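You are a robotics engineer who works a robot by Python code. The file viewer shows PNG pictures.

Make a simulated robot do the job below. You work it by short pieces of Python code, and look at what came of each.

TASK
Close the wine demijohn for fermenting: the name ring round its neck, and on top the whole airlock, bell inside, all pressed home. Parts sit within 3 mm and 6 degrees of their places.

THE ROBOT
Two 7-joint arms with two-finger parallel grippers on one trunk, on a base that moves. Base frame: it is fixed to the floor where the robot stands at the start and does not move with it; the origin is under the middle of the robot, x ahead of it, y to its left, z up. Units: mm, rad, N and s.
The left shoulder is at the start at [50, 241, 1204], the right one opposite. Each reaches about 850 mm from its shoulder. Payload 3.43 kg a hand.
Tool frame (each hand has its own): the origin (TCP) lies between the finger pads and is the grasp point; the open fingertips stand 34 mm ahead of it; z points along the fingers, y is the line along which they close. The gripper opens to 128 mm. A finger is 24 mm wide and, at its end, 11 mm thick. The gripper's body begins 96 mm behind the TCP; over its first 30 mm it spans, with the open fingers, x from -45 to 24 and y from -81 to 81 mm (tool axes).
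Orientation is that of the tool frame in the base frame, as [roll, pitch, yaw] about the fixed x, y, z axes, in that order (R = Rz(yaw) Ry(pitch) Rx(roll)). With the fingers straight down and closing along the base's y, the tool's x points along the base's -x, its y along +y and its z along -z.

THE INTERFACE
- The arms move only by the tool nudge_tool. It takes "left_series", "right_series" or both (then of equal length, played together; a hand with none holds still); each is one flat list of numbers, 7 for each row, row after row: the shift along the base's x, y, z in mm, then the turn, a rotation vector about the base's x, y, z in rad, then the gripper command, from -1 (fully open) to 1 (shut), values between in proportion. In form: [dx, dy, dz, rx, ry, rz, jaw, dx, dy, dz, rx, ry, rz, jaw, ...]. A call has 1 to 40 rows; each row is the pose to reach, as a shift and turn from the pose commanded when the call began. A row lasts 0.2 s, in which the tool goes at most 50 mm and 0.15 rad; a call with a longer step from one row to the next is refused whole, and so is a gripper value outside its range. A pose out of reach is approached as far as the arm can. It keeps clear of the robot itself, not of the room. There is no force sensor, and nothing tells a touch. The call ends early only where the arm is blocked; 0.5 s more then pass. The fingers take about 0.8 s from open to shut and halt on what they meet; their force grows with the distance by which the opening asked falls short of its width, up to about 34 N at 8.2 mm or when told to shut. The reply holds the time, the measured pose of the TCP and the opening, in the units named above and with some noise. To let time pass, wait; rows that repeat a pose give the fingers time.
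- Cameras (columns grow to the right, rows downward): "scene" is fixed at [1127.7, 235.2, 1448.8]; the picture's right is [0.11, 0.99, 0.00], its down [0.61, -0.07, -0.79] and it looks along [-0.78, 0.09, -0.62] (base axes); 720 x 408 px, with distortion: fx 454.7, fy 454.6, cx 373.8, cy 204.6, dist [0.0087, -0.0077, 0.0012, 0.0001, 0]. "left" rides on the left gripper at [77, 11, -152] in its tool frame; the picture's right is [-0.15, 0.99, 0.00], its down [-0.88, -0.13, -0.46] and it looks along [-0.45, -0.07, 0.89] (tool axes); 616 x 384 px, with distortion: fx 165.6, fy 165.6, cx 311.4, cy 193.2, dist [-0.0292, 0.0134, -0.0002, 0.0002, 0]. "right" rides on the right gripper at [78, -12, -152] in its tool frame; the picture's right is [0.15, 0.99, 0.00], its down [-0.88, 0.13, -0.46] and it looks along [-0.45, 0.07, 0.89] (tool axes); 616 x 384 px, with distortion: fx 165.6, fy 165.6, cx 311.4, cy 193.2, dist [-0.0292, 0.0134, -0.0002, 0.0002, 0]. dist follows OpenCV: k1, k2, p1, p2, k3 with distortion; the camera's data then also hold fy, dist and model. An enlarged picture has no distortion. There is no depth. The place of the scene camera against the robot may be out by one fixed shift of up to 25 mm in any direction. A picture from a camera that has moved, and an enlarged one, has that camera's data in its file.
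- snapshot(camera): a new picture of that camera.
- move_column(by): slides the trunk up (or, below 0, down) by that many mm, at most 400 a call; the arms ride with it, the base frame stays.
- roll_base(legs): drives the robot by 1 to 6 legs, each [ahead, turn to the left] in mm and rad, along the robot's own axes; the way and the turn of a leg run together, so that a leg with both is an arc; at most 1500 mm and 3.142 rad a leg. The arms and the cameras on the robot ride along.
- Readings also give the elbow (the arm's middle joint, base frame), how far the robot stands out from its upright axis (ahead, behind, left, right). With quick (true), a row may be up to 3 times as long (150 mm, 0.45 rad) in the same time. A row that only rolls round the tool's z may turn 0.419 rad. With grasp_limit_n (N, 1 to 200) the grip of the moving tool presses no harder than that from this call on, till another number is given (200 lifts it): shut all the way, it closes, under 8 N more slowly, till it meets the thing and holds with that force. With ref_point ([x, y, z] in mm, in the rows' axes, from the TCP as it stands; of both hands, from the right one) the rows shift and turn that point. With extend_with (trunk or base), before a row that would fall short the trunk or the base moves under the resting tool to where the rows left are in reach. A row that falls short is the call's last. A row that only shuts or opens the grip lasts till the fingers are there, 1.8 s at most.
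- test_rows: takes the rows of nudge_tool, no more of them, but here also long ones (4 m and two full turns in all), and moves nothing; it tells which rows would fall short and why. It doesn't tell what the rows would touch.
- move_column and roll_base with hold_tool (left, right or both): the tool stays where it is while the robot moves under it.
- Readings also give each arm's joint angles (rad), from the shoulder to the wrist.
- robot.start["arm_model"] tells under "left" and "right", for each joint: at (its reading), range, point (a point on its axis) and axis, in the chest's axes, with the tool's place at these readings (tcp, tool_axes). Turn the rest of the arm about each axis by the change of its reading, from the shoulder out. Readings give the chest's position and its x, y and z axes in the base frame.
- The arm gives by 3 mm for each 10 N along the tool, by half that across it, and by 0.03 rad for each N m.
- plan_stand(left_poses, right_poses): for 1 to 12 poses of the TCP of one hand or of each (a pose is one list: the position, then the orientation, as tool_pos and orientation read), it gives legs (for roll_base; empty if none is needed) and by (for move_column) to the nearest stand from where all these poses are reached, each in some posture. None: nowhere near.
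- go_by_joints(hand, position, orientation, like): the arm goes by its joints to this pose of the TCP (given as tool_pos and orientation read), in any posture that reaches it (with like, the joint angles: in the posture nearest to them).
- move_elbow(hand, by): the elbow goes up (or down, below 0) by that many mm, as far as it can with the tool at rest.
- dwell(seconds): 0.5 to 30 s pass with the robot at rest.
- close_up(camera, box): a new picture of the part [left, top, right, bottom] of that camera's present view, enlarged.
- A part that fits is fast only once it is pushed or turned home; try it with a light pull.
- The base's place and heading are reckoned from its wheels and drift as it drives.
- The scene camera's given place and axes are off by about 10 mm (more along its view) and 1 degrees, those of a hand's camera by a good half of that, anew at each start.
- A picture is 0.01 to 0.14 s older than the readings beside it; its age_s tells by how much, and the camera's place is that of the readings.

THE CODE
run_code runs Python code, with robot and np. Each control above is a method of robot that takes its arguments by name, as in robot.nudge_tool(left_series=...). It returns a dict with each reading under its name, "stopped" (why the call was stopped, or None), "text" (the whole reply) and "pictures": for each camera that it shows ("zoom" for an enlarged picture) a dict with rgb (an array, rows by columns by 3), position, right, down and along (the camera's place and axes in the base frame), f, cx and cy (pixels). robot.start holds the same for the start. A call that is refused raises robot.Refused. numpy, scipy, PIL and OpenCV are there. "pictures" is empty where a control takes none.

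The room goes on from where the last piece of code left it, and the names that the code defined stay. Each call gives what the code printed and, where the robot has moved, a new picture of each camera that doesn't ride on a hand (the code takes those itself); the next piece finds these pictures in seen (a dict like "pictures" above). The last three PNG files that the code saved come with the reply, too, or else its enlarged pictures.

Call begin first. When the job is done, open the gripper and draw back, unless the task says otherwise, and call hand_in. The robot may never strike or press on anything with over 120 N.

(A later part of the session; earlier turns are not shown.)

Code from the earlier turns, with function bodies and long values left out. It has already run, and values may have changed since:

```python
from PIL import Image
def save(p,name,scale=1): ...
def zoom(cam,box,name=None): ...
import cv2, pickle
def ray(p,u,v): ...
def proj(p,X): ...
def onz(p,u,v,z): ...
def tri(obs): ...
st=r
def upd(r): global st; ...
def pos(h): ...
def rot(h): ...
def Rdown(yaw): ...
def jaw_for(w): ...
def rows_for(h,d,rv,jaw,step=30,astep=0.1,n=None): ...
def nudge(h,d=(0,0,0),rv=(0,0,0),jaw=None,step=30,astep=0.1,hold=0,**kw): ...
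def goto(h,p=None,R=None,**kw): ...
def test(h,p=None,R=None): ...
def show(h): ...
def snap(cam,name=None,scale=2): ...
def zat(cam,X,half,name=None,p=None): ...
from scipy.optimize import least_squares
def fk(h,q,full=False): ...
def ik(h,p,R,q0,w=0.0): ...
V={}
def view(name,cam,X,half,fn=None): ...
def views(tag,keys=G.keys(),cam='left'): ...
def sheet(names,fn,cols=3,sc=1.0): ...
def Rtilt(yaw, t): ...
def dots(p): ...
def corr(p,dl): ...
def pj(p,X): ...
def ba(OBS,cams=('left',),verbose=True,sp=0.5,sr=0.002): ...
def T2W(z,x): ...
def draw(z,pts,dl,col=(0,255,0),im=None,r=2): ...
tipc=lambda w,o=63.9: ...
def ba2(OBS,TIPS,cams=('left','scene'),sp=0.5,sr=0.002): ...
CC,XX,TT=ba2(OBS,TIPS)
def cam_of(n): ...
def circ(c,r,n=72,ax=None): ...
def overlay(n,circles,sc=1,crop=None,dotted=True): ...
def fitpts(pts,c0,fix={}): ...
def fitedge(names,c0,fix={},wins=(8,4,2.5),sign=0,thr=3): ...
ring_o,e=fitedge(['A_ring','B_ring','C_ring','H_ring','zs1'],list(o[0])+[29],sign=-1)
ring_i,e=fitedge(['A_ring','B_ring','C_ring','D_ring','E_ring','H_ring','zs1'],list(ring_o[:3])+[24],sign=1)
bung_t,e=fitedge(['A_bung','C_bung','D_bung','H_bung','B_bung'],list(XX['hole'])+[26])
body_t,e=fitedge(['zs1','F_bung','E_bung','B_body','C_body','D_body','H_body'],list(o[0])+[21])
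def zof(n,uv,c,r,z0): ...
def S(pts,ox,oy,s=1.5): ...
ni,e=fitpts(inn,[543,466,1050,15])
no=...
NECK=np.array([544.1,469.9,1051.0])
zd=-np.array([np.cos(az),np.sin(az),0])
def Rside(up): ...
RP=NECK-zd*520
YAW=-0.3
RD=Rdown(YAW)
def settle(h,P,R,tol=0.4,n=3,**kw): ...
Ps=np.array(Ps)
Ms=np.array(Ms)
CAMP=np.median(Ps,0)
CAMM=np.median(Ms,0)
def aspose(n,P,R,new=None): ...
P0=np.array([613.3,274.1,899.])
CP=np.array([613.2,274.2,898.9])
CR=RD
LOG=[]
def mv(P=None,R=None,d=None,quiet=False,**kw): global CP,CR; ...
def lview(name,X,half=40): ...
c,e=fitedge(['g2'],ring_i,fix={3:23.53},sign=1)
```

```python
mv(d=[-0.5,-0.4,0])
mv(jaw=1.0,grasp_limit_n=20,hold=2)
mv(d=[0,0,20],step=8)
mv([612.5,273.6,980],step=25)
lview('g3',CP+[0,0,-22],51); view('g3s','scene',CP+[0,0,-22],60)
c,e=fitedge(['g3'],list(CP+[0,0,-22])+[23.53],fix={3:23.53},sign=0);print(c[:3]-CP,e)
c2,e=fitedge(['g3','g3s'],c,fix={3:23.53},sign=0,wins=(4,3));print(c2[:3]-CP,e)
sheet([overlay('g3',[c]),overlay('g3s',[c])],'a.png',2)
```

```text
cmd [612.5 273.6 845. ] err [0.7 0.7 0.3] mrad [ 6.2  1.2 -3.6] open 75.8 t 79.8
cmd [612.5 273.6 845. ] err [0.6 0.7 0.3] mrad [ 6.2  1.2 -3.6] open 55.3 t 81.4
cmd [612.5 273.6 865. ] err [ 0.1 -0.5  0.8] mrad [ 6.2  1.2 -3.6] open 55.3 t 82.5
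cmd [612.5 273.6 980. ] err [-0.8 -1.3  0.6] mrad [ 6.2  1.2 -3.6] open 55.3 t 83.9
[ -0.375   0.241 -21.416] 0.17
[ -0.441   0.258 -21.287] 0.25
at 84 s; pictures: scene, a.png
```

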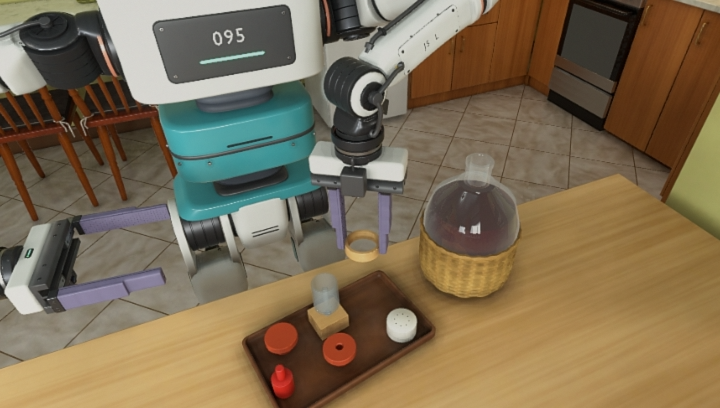

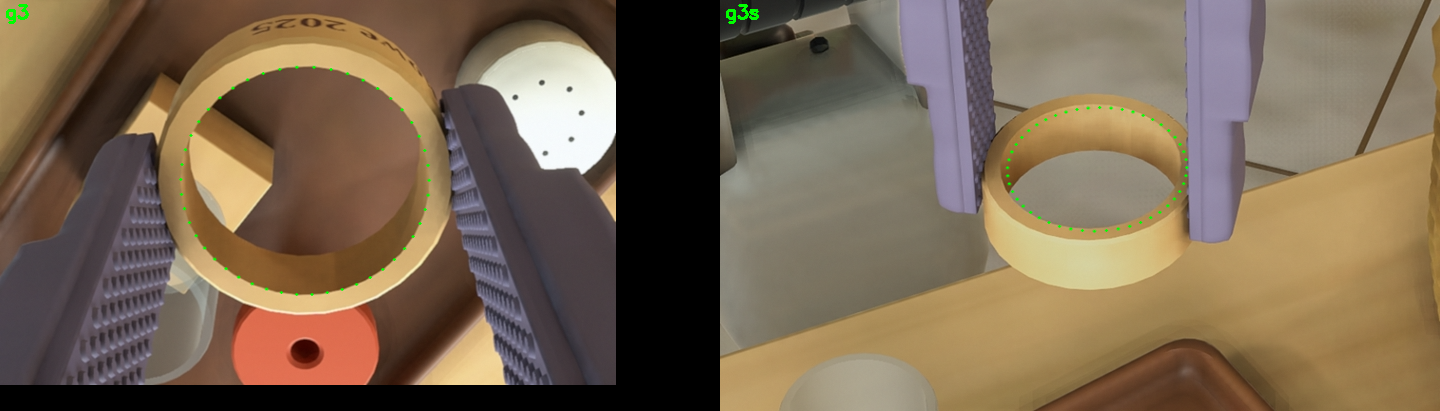

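```python
mv([612.5,273.6,1125],step=30)
mv([544.4,469.7,1125],step=30)
mv([544.4,469.7,1097],step=10)
RP2=NECK-zd*300; RP2[2]=990
print(test('right',RP2,Rside(1)))
goto('right',RP2,Rside(1)); upd(robot.dwell(seconds=0.5)); show('right')
lview('h1',CP+[0,0,-35],51); view('h1s','scene',CP+[0,0,-45],45); view('h1r','right',CP+[0,0,-45],40)
rr=list(CP+[-0.4,0.25,-21.3])+[23.53]
sheet([overlay(n,[rr,ni,no],1.3) for n in ('h1','h1s','h1r')],'a.png',2)
```

```text
cmd [ 612.5  273.6 1125. ] err [-0.6 -1.7 -0.4] mrad [ 6.2  1.2 -3.6] open 55.3 t 85.3
cmd [ 544.4  469.7 1125. ] err [-0.6 -0.7 -0.4] mrad [ 6.2  1.2 -3.6] open 55.3 t 87.2
cmd [ 544.4  469.7 1097. ] err [1.2 0.4 0.1] mrad [5.9 0.3 0.4] open 55.3 t 88.2
every row is in reach
right [596.1 173.8 989.7] [-1.031 -1.57  -0.368] open 128.3 q [1.023, 0.916, -1.702, 2.058, 0.452, 0.365, -2.635] elbow [614.9, -337.5, 1095.1] chest [263.7, 47.5, 1202.6]
at 91 s; pictures: scene, a.png
```

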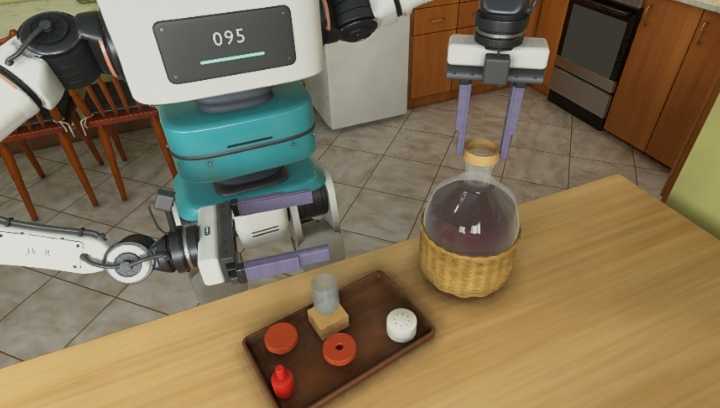

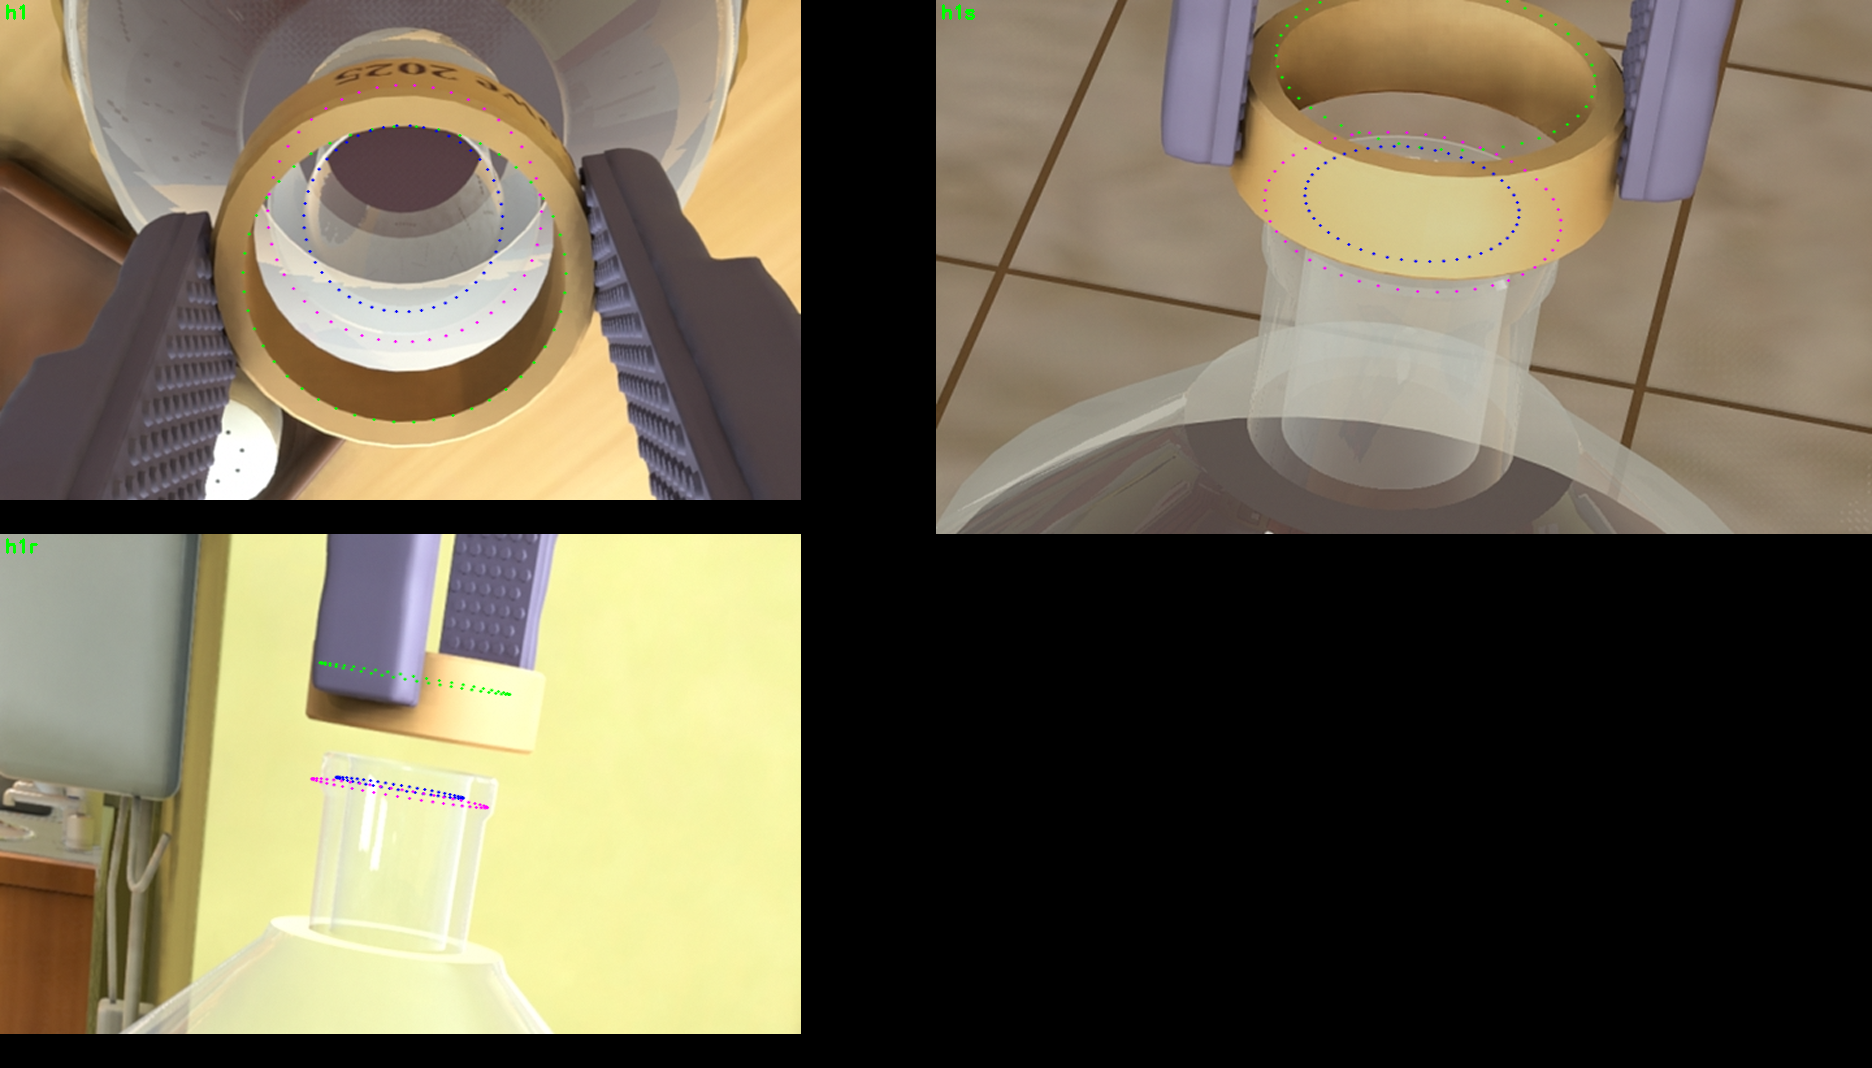

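```python
def rect(n,c,hw,zlo,zhi,ppm=8,grid=True,gain=1.0):
    p=cam_of(n); c=np.array([c[0],c[1],0.]); d=c-p['position']; d[2]=0; d/=np.linalg.norm(d); e=np.array([d[1],-d[0],0])
    s=(np.arange(int(2*hw*ppm))+0.5)/ppm-hw; zz=zhi-(np.arange(int((zhi-zlo)*ppm))+0.5)/ppm
    X=c+s[None,:,None]*e+zz[:,None,None]*np.array([0,0,1.])
    uv=pj(p,X).astype(np.float32)
    im=cv2.remap(np.asarray(p['rgb']).astype(np.uint8),uv[...,0],uv[...,1],cv2.INTER_CUBIC)
    if gain!=1: im=(255*(im/255.)**gain).astype(np.uint8)
    raw=im.copy()
    if grid:
        for a in range(-int(hw//10)*10,int(hw)+1,10):
            x=int(round((a+hw)*ppm)); cv2.line(im,(x,0),(x,im.shape[0] if a==0 else 12),(0,160,255) ,1); cv2.putText(im,str(a),(x+2,24),0,0.4,(0,0,255),1)
        for zq in range(int(np.ceil(zlo/10))*10,int(zhi)+1,10):
            y=int(round((zhi-zq)*ppm)); cv2.line(im,(0,y),(14,y),(0,0,255),1); cv2.putText(im,str(zq),(16,y+4),0,0.4,(0,0,255),1)
    print(n,'right of picture =',e[:2])
    return im
CC['right']=np.zeros(6)
# turn the right camera so that the neck matches
def f(x):
    p=corr(V['h1r'],np.r_[x,0,0,0]); 
    return np.r_[pj(p,[544.1,469.9,1051])-np.array([411,766.5-534])/1.3,pj(p,[544.1,469.9,1008.6])-np.array([387,939-534])/1.3,x/0.05]
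s=least_squares(f,np.zeros(3)); print(s.x,s.fun); CC['right'][:3]=s.x
sheet([rect('h1r',NECK,45,995,1095,gain=3),rect('h1s',NECK,45,995,1095)],'a.png',2)
```

```text
[-0.012 -0.007 -0.   ] [ 0.274 -1.651 -0.289  1.791 -0.236 -0.142 -0.   ]
h1r right of picture = [0.989 0.151]
h1s right of picture = [0.372 0.928]
at 91 s; pictures: a.png
```

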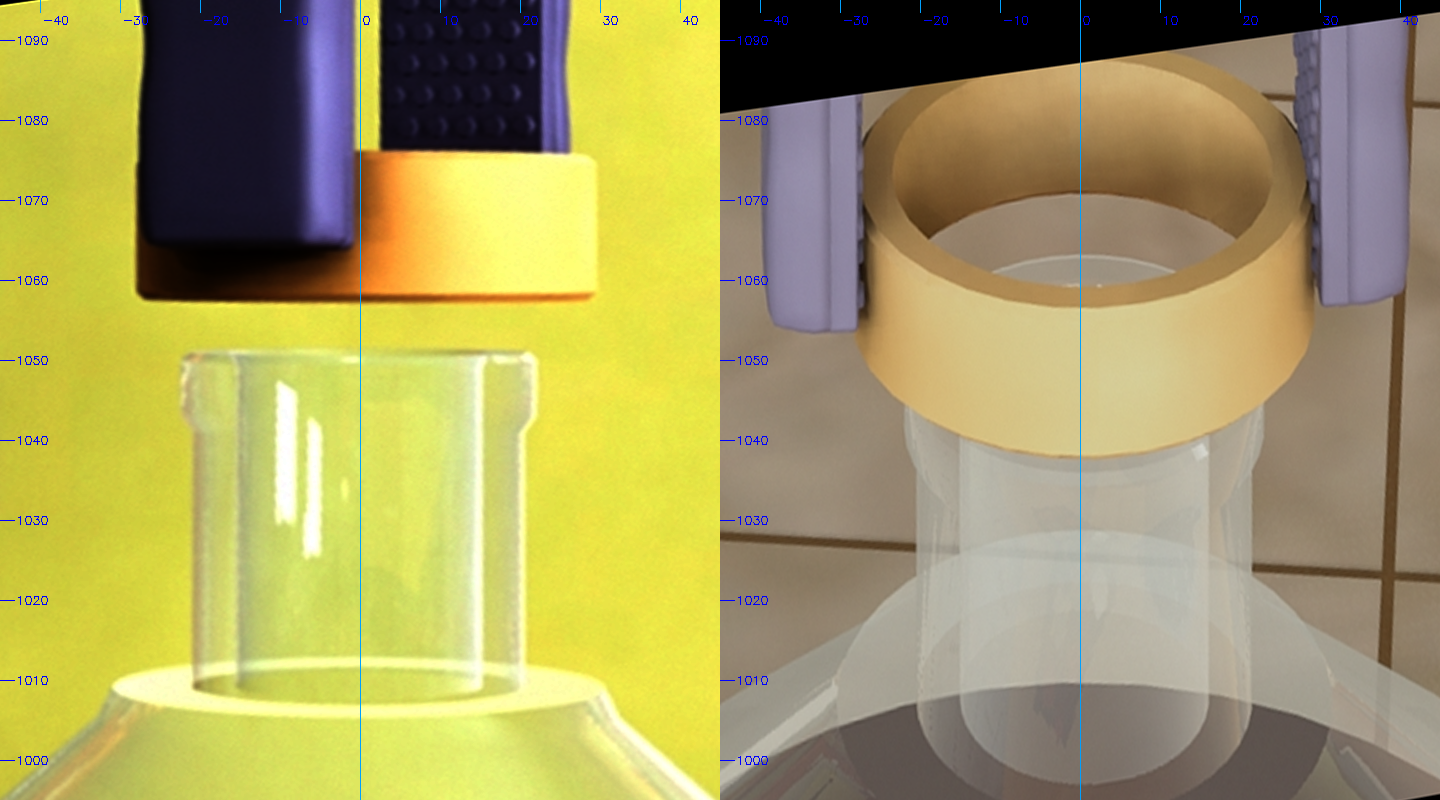

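```python
def look(tag,zlo,zhi,hw=45,fn='a.png',ppm=8,left=True,gain=2):
    zc=(zlo+zhi)/2; X=[NECK[0],NECK[1],zc]; span=(zhi-zlo)
    ps=snap('scene'); dist=np.linalg.norm(ps['position']-X)
    view(tag+'s','scene',X,max(40,(span*0.85+20)/2*455/dist*720/408)); 
    pr_=snap('right'); dist=np.linalg.norm(pr_['position']-X)
    view(tag+'r','right',X,max(40,(span+25)/2*200/dist*616/384))
    ims=[rect(tag+'r',NECK,hw,zlo,zhi,ppm,gain=gain),rect(tag+'s',NECK,hw,zlo,zhi,ppm)]
    if left: lview(tag,X,51); ims.append(V[tag]['rgb'])
    ims=[np.asarray(i).astype(np.uint8) for i in ims]; H=max(i.shape[0] for i in ims)
    Image.fromarray(np.hstack([np.pad(i,((0,H-i.shape[0]),(0,0),(0,0))) for i in ims])).save(fn)
mv(d=[-1.05,0.3,0])
mv(d=[0,0,-20],step=3)
look('h2',995,1085,40,'a.png',7)
```

```text
cmd [ 543.35  470.   1097.  ] err [ 0.15 -0.7   0.1 ] mrad [ 5.9  0.3 -0.6] open 55.3 t 91.2
cmd [ 543.35  470.   1077.  ] err [ 0.15 -0.3   0.  ] mrad [ 4.   0.8 -0.6] open 55.3 t 92.9
h2r right of picture = [0.989 0.151]
h2s right of picture = [0.372 0.928]
at 93 s; pictures: scene, a.png
```

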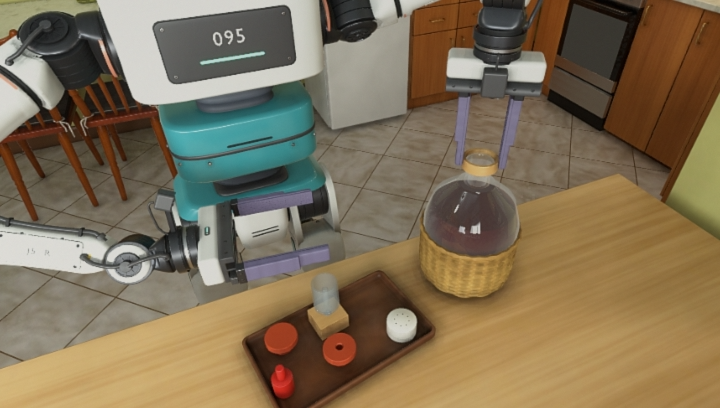

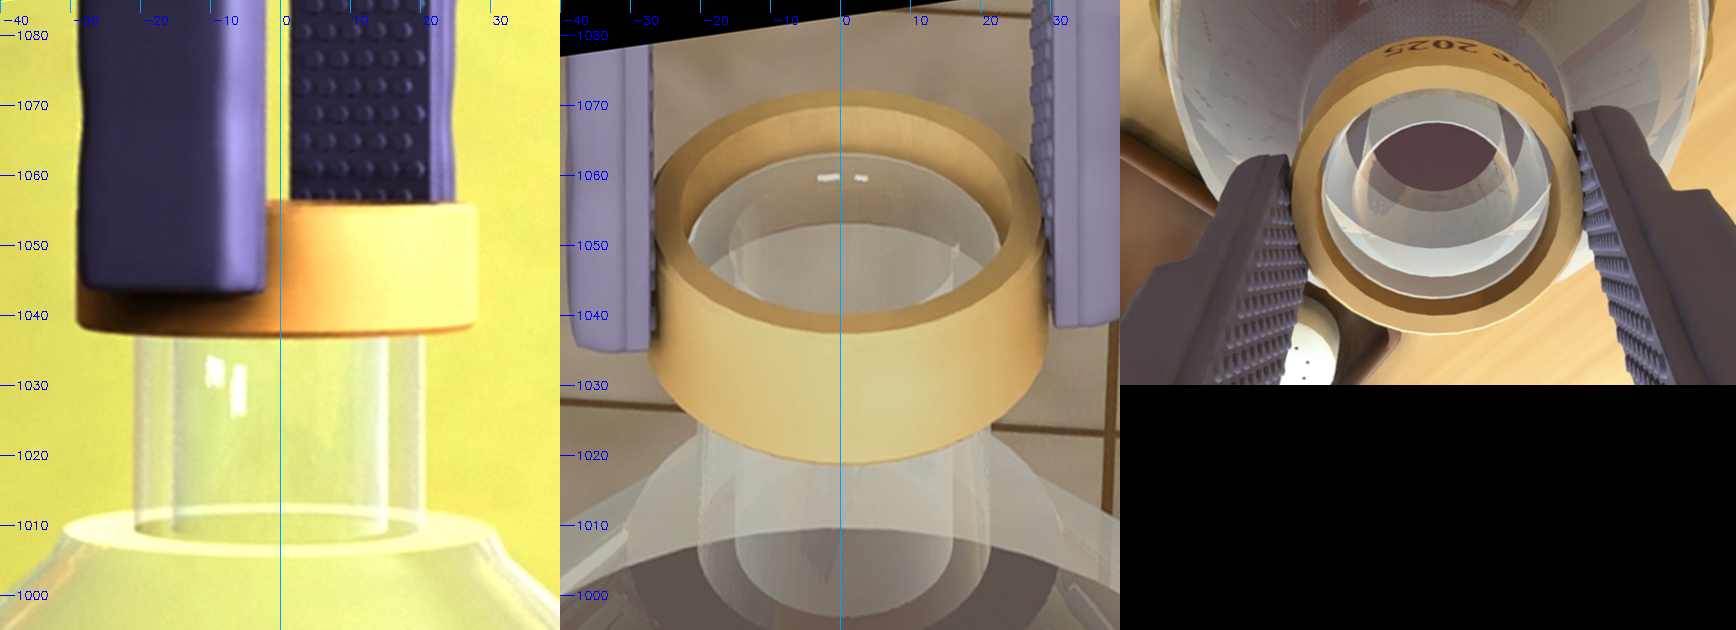

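```python
mv(d=[0.4,-0.7,-24],step=4)
mv([CP[0],CP[1],1047.3],step=2)
look('h3',995,1085,40,'a.png',7)
```

```text
cmd [ 543.75  469.3  1053.  ] err [0.85 0.5  0.7 ] mrad [ 3.1  1.1 -0.6] open 55.3 t 94.6
cmd [ 543.75  469.3  1047.3 ] err [-0.15  1.1   0.5 ] mrad [ 4.   0.8 -0.6] open 55.3 t 95.5
h3r right of picture = [0.989 0.151]
h3s right of picture = [0.372 0.928]
at 95 s; pictures: scene, a.png
```

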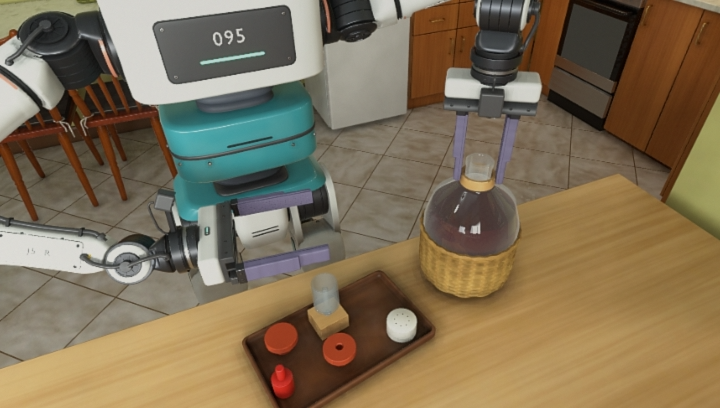

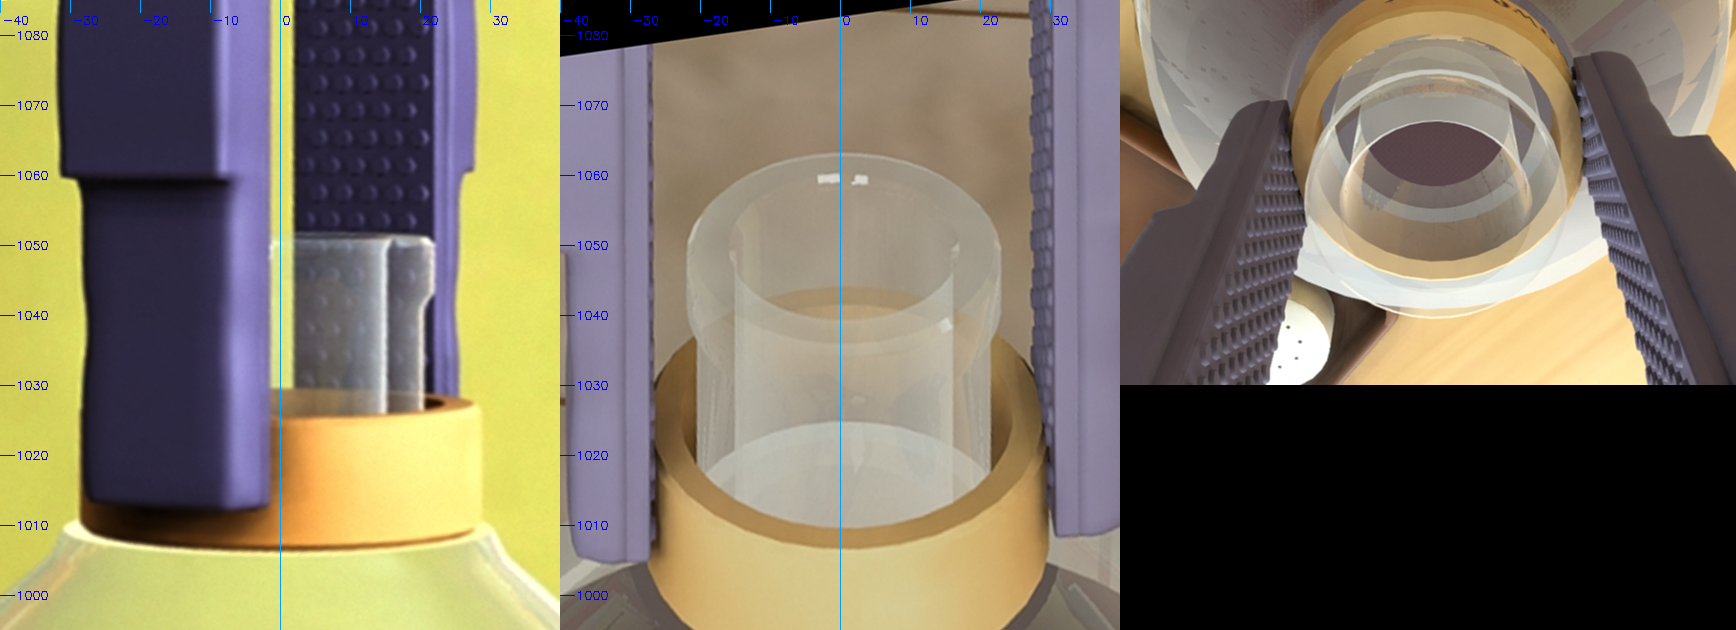

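```python
mv(d=[0,0,-2.5],step=1.5,hold=2)
mv(d=[0,0,2],step=2)
mv(jaw=jaw_for(76),hold=2)
mv([CP[0],CP[1],1125],step=20)
look('h4',995,1085,40,'a.png',7)
```

```text
cmd [ 543.75  469.3  1044.8 ] err [-0.05  1.    2.9 ] mrad [ 4.   0.8 -0.6] open 55.3 t 96.3
cmd [ 543.75  469.3  1046.8 ] err [-0.05  1.    0.9 ] mrad [ 4.   0.8 -0.6] open 55.3 t 96.8
cmd [ 543.75  469.3  1046.8 ] err [-0.35 -0.6  -0.2 ] mrad [ 4.   0.8 -0.6] open 76.4 t 98.0
cmd [ 543.75  469.3  1125.  ] err [-1.95 -1.   -0.2 ] mrad [ 3.4 -1.1 -0.6] open 76.4 t 99.4
h4r right of picture = [0.989 0.151]
h4s right of picture = [0.372 0.928]
at 99 s; pictures: scene, a.png
```

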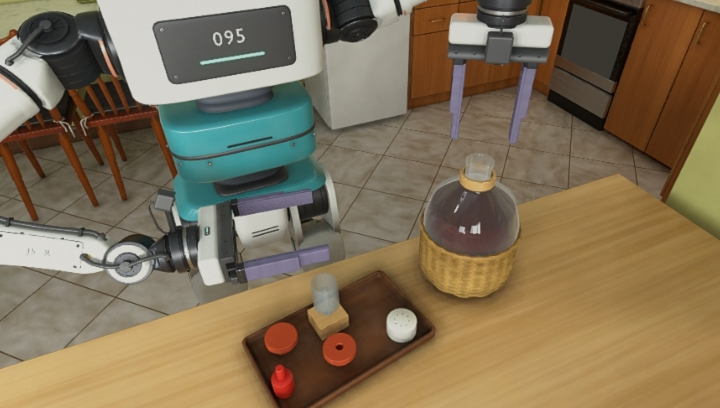

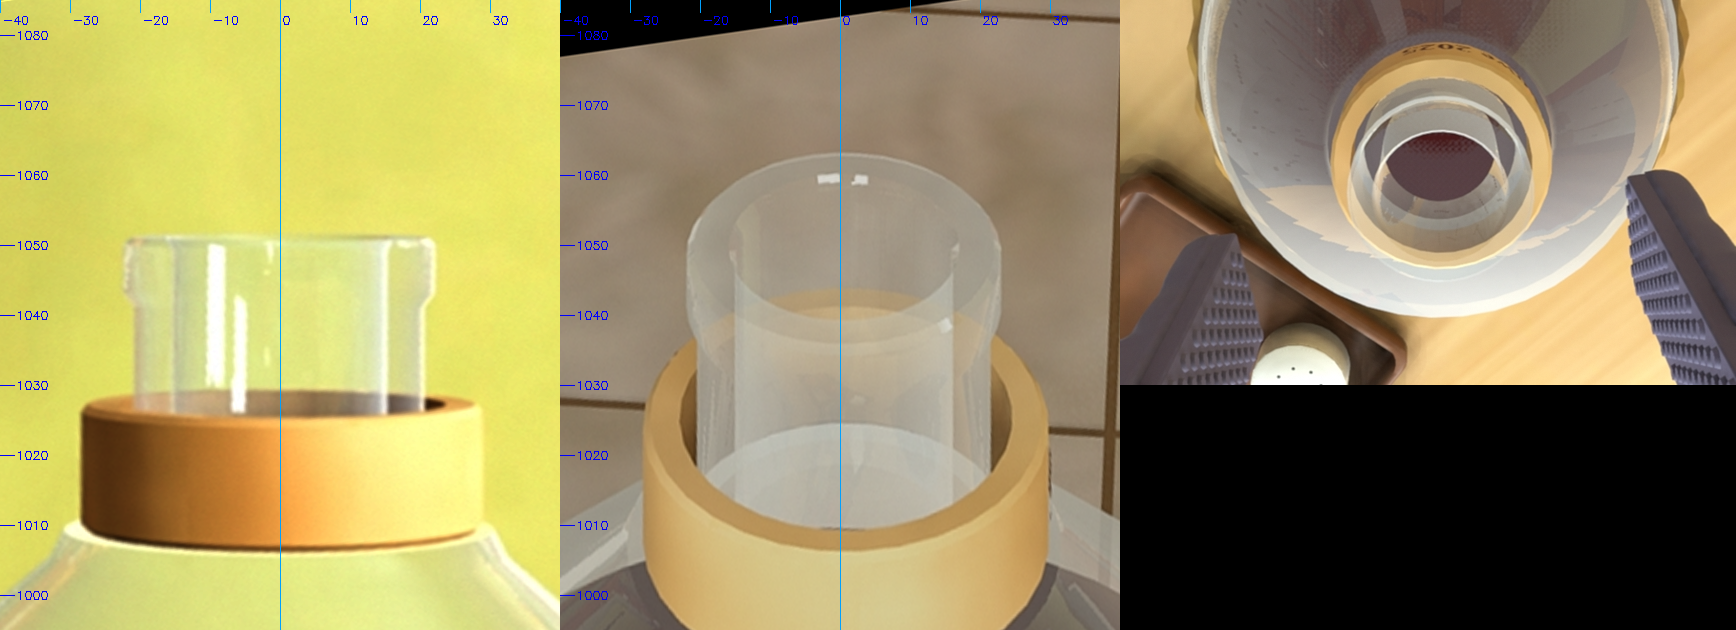

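```python
RIN=RP2-RP   # shift of the right hand between its back and forward places
nudge('right',-RIN); show('right')
B=np.array([716.4,221.9,840.])
mv([B[0],B[1],1100],step=30)
mv([B[0],B[1],900],step=30,jaw=jaw_for(70))
lview('b1',B,45); c,e=fitedge(['b1'],bung_t,fix={2:840.1});print(c,e)
view('b1s','scene',B+[0,0,20],60)
sheet([overlay('b1',[bung_t]),overlay('b1s',[bung_t])],'a.png',2)
```

```text
right [ 634.6  -43.4 1010.1] [-2.329 -1.568  0.93 ] open 128.3 q [1.171, 1.513, -1.84, 1.986, 0.112, 1.0, -2.293] elbow [502.6, -452.1, 1183.0] chest [263.7, 47.7, 1202.6]
cmd [ 716.4  221.9 1100. ] err [-1.2 -0.1 -1.7] mrad [ 6.2  4.4 -2.6] open 76.4 t 104.1
cmd [716.4 221.9 900. ] err [ 0.2 -0.5  0.6] mrad [ 6.2  4.4 -2.6] open 70.6 t 105.9
[715.16  222.048 840.1    24.938] 0.51
at 106 s; pictures: scene, a.png
```

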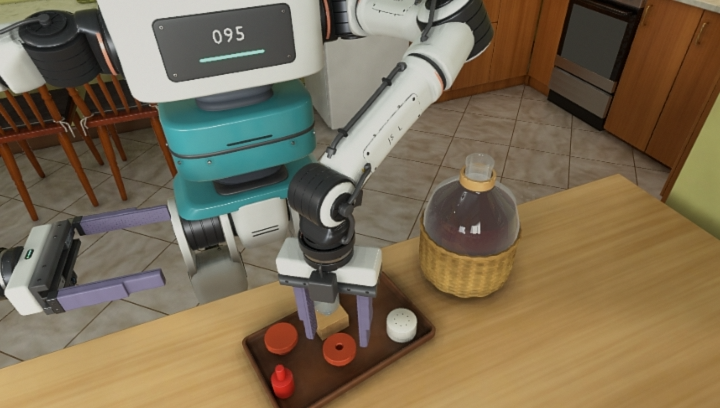

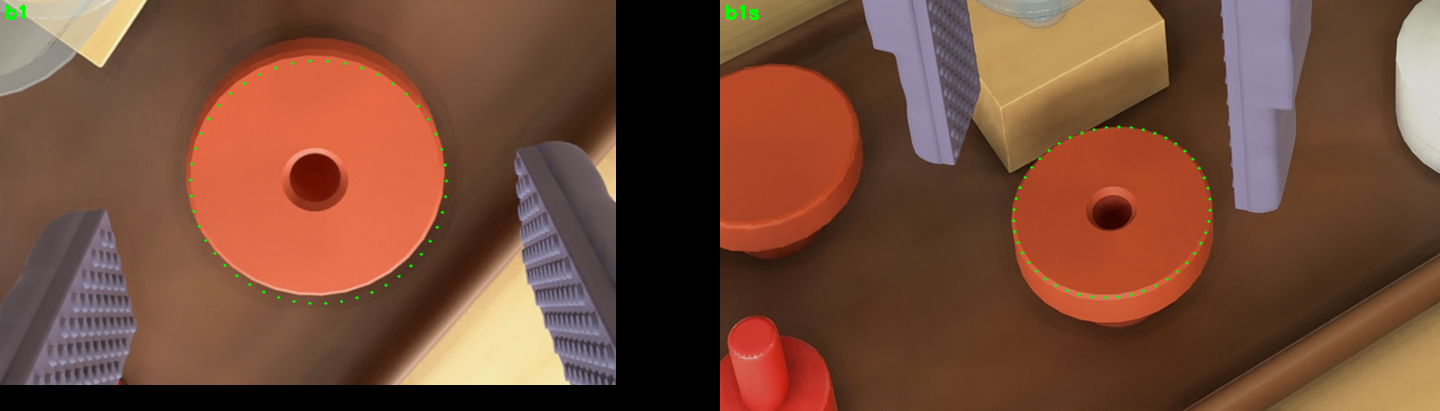

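```python
mv([715.6,222.1,852],step=12)
lview('b2',B,45); c,e=fitedge(['b2'],[715.3,222,840.1,25],fix={2:840.1});print(c,e)
dd=c[:2]-CP[:2]; print(dd)
if np.linalg.norm(dd)<3:
    mv(d=[dd[0],dd[1],0])
    mv(jaw=1.0,grasp_limit_n=200,hold=2)
    mv(d=[0,0,20],step=8)
    mv(d=[0,0,120],step=25)
lview('b3',CP+[0,0,-12],45); view('b3s','scene',CP+[0,0,-22],50); view('b3r','right',CP+[0,0,-22],40)
c,e=fitedge(['b3'],list(CP+[0,0,-12])+[25],fix={2:CP[2]-12});print(c[:3]-CP,c[3],e)
sheet([overlay('b3',[c]),overlay('b3s',[c]),V['b3r']['rgb']],'a.png',3)
```

```text
cmd [715.6 222.1 852. ] err [-1.3  0.5 -0.4] mrad [ 6.2  4.4 -2.6] open 70.6 t 107.4
[716.194 221.927 840.1    25.016] 0.58
[ 0.594 -0.173]
cmd [716.194 221.927 852.   ] err [-0.394  0.773  0.2  ] mrad [ 6.2  4.4 -2.6] open 70.6 t 107.8
cmd [716.194 221.927 852.   ] err [-1.194 -0.027 -0.3  ] mrad [ 6.2  4.4 -2.6] open 50.0 t 109.0
cmd [716.194 221.927 872.   ] err [ 0.306 -1.027  0.7  ] mrad [ 6.2  4.4 -2.6] open 50.0 t 110.0
cmd [716.194 221.927 992.   ] err [-0.594 -0.627  1.2  ] mrad [ 6.2  4.4 -2.6] open 50.0 t 111.5
[ -0.465   0.204 -12.   ] 24.939092602430915 0.36
at 111 s; pictures: scene
```

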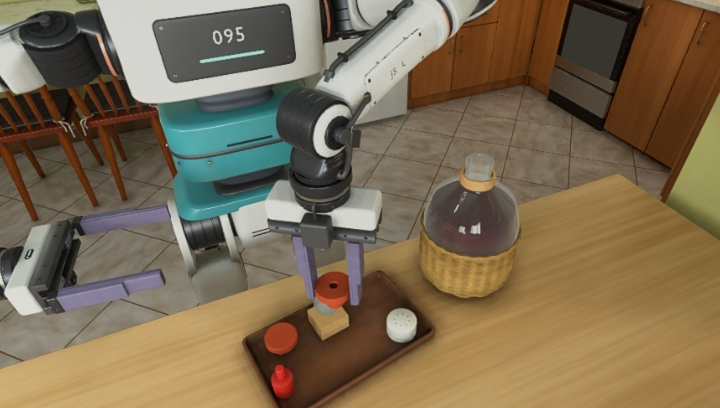

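```python
mv([CP[0],CP[1],1135],step=30)
mv([543.8,469.5,1135],step=30)
mv([543.8,469.5,1104],step=10)
nudge('right',RIN); upd(robot.dwell(seconds=0.5)); show('right')
look('b4',1015,1105,40,'a.png',7)
```

```text
cmd [ 716.194  221.927 1135.   ] err [ 2.206 -2.527 -0.1  ] mrad [ 6.2  4.4 -2.6] open 50.0 t 113.0
cmd [ 543.8  469.5 1135. ] err [0.4 0.4 1.1] mrad [ 5.6  2.5 -2.6] open 50.0 t 115.7
cmd [ 543.8  469.5 1104. ] err [ 0.  -0.5  0. ] mrad [ 6.2  4.4 -2.6] open 50.0 t 116.8
right [596.8 176.3 988.8] [ 2.078 -1.569  2.807] open 128.3 q [1.023, 0.911, -1.695, 2.054, 0.447, 0.36, -2.627] elbow [619.6, -339.9, 1090.3] chest [262.5, 48.3, 1201.3]
b4r right of picture = [0.988 0.152]
b4s right of picture = [0.372 0.928]
at 119 s; pictures: scene, a.png
```

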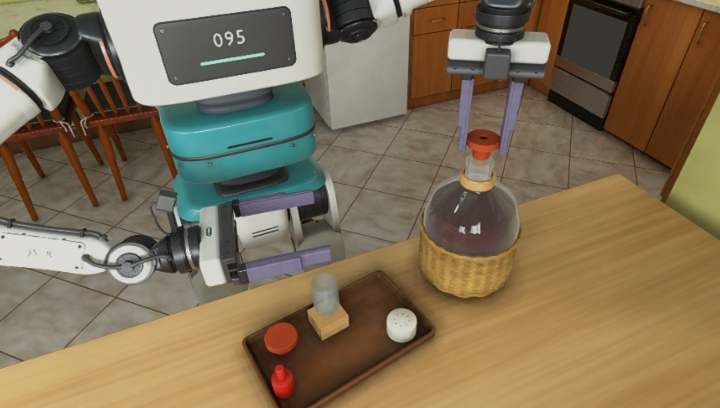

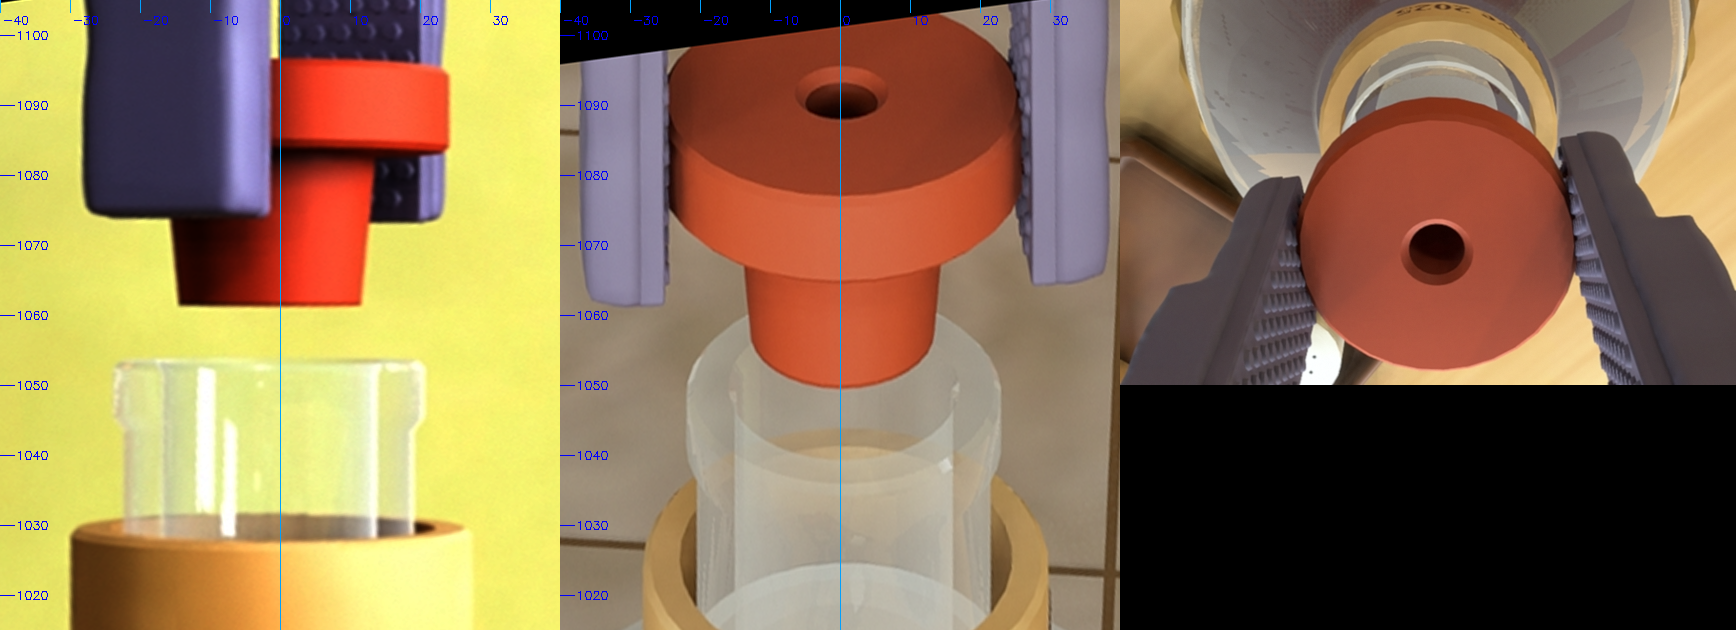

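```python
mv([543.8,469.6,1086],step=4)
for z_ in (1080,1076,1073,1070):
    mv([543.8,469.6,z_],step=1.5,hold=1)
look('b5',1015,1105,40,'a.png',7)
```

```text
cmd [ 543.8  469.6 1086. ] err [ 1.2  0.7 -0.5] mrad [ 6.2  4.4 -2.6] open 50.0 t 120.7
cmd [ 543.8  469.6 1080. ] err [0.6 0.2 0.7] mrad [ 6.2  4.4 -2.6] open 50.0 t 121.8
cmd [ 543.8  469.6 1076. ] err [-0.2 -0.7  0.5] mrad [10.   3.2 -1.6] open 50.0 t 122.7
cmd [ 543.8  469.6 1073. ] err [-0.2 -0.4  0.7] mrad [ 6.8  3.1 -2.6] open 50.0 t 123.4
cmd [ 543.8  469.6 1070. ] err [-0.2 -0.4  3.7] mrad [ 6.8  3.1 -2.6] open 50.0 t 124.1
b5r right of picture = [0.989 0.151]
b5s right of picture = [0.372 0.928]
at 124 s; pictures: scene, a.png
```

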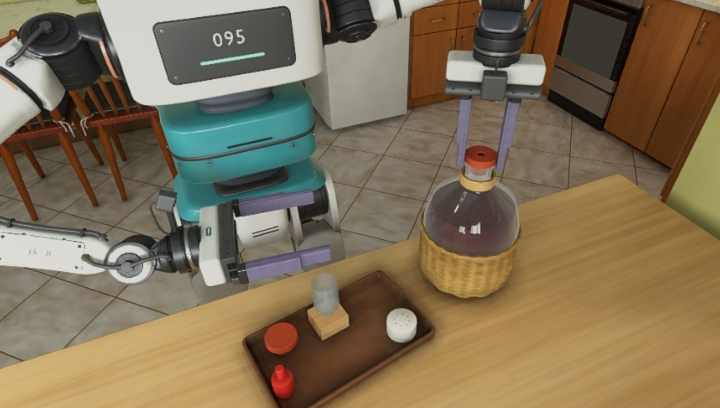

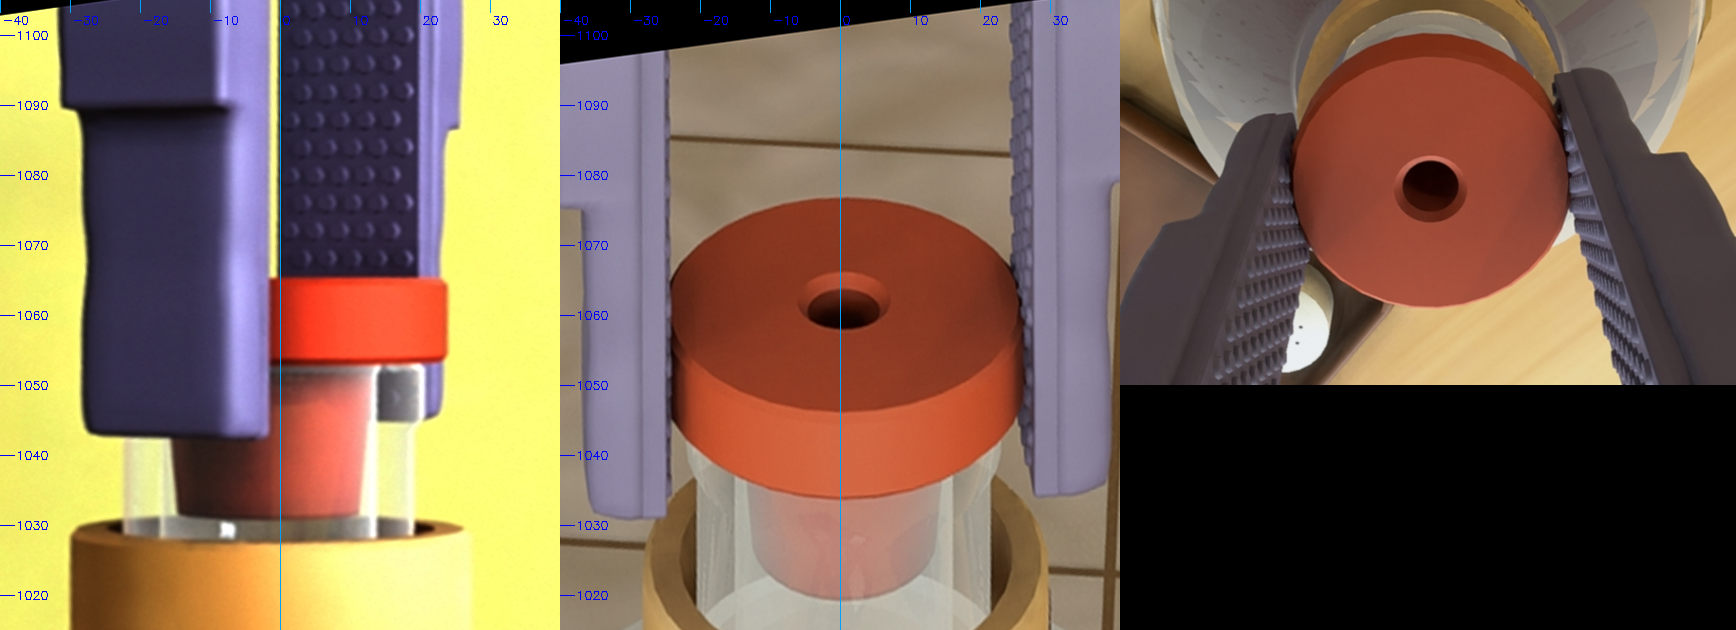

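```python
for z_ in (1067,1064.5):
    mv([543.8,469.6,z_],step=1.5,hold=2)
look('b6',1035,1085,32,'a.png',8,left=False)
mv([543.8,469.6,1073.5],step=2,hold=1)
mv([543.8,469.6,1075.7],step=1,hold=1)
look('b7',1035,1085,32,'b.png',8,left=False)
```

```text
cmd [ 543.8  469.6 1067. ] err [-0.2 -0.4  6.7] mrad [ 6.5  2.2 -2.6] open 50.0 t 125.0
cmd [ 543.8  469.6 1064.5] err [-0.2 -0.5  9.1] mrad [9.7 2.2 0.4] open 50.0 t 125.9
b6r right of picture = [0.989 0.15 ]
b6s right of picture = [0.372 0.928]
cmd [ 543.8  469.6 1073.5] err [-0.2 -0.5  0.1] mrad [9.7 2.2 0.4] open 50.0 t 127.2
cmd [ 543.8  469.6 1075.7] err [-0.2 -0.4 -2.1] mrad [9.7 2.2 0.4] open 50.0 t 128.1
b7r right of picture = [0.989 0.149]
b7s right of picture = [0.372 0.928]
at 128 s; pictures: scene, a.png, b.png
```

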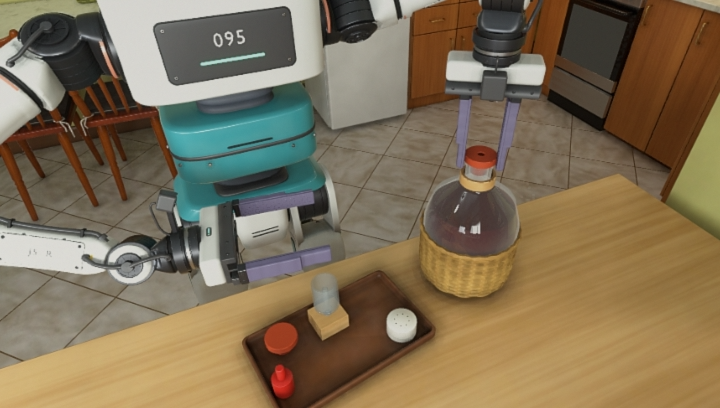

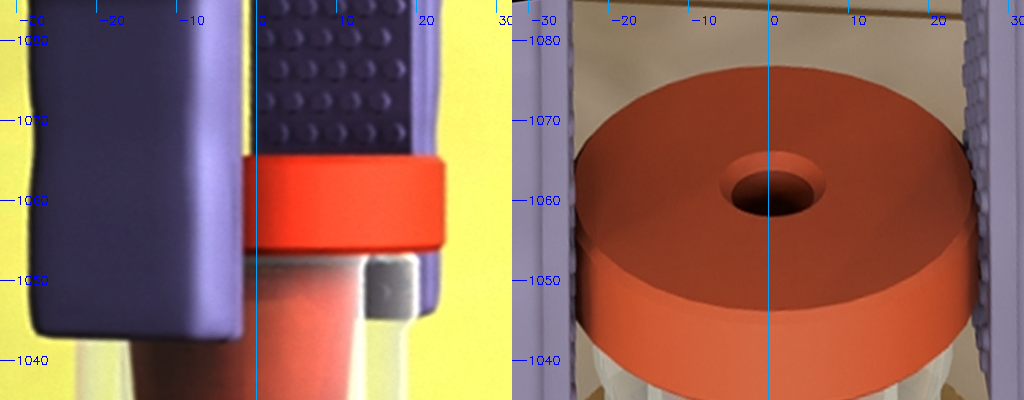

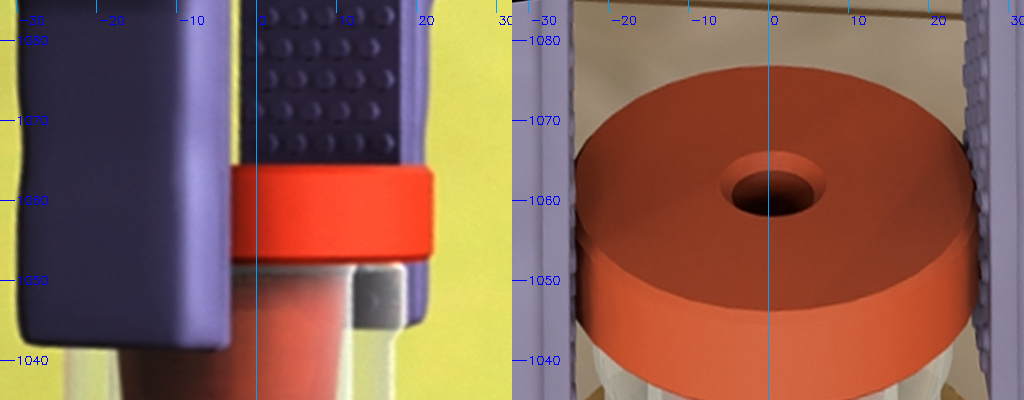

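```python
mv([543.8,469.6,1073.0],step=1.5,hold=1)
mv(jaw=jaw_for(70),hold=2)
mv([543.8,469.6,1135],step=20)
look('b8',1015,1085,40,'a.png',7)
hole,e=fitedge(['b8','b8s'],[544.2,470,1063,6.5],wins=(5,3)); print('hole',hole,e)
fl,e=fitedge(['b8','b8s'],[544.2,470,1063,25],wins=(8,4,3)); print('flange',fl,e)
nudge('right',-RIN)
A=np.array([645.6,206.2,909.7])
mv([A[0],A[1],1120],step=30)
mv([A[0],A[1],955],step=30,jaw=jaw_for(60))
lview('a1',A,45); c,e=fitedge(['a1'],body_t,fix={2:909.7});print(c,e)
view('a1s','scene',A+[0,0,-15],70)
sheet([overlay('a1',[body_t]),overlay('a1s',[body_t]),overlay('b8',[hole,fl]),overlay('b8s',[hole,fl])],'b.png',2)
```

```text
cmd [ 543.8  469.6 1073. ] err [-0.2 -0.5  0.6] mrad [9.7 2.2 0.4] open 50.0 t 128.9
cmd [ 543.8  469.6 1073. ] err [0.4 0.8 0.1] mrad [9.7 2.2 0.4] open 70.0 t 130.0
cmd [ 543.8  469.6 1135. ] err [-0.9 -0.1  2.1] mrad [9.7 2.2 0.4] open 70.0 t 131.4
b8r right of picture = [0.989 0.149]
b8s right of picture = [0.372 0.928]
hole [ 544.373  470.102 1062.307    6.251] 0.94
flange [ 544.196  470.43  1061.976   25.013] 0.38
cmd [ 645.6  206.2 1120. ] err [ 1.7 -0.8  1.3] mrad [10.6  5.1  1.4] open 70.0 t 135.9
cmd [645.6 206.2 955. ] err [-1.2 -1.2 -1.7] mrad [10.6  5.1  1.4] open 59.9 t 137.5
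[646.551 206.22  909.7    20.987] 0.28
at 137 s; pictures: scene, a.png, b.png
```

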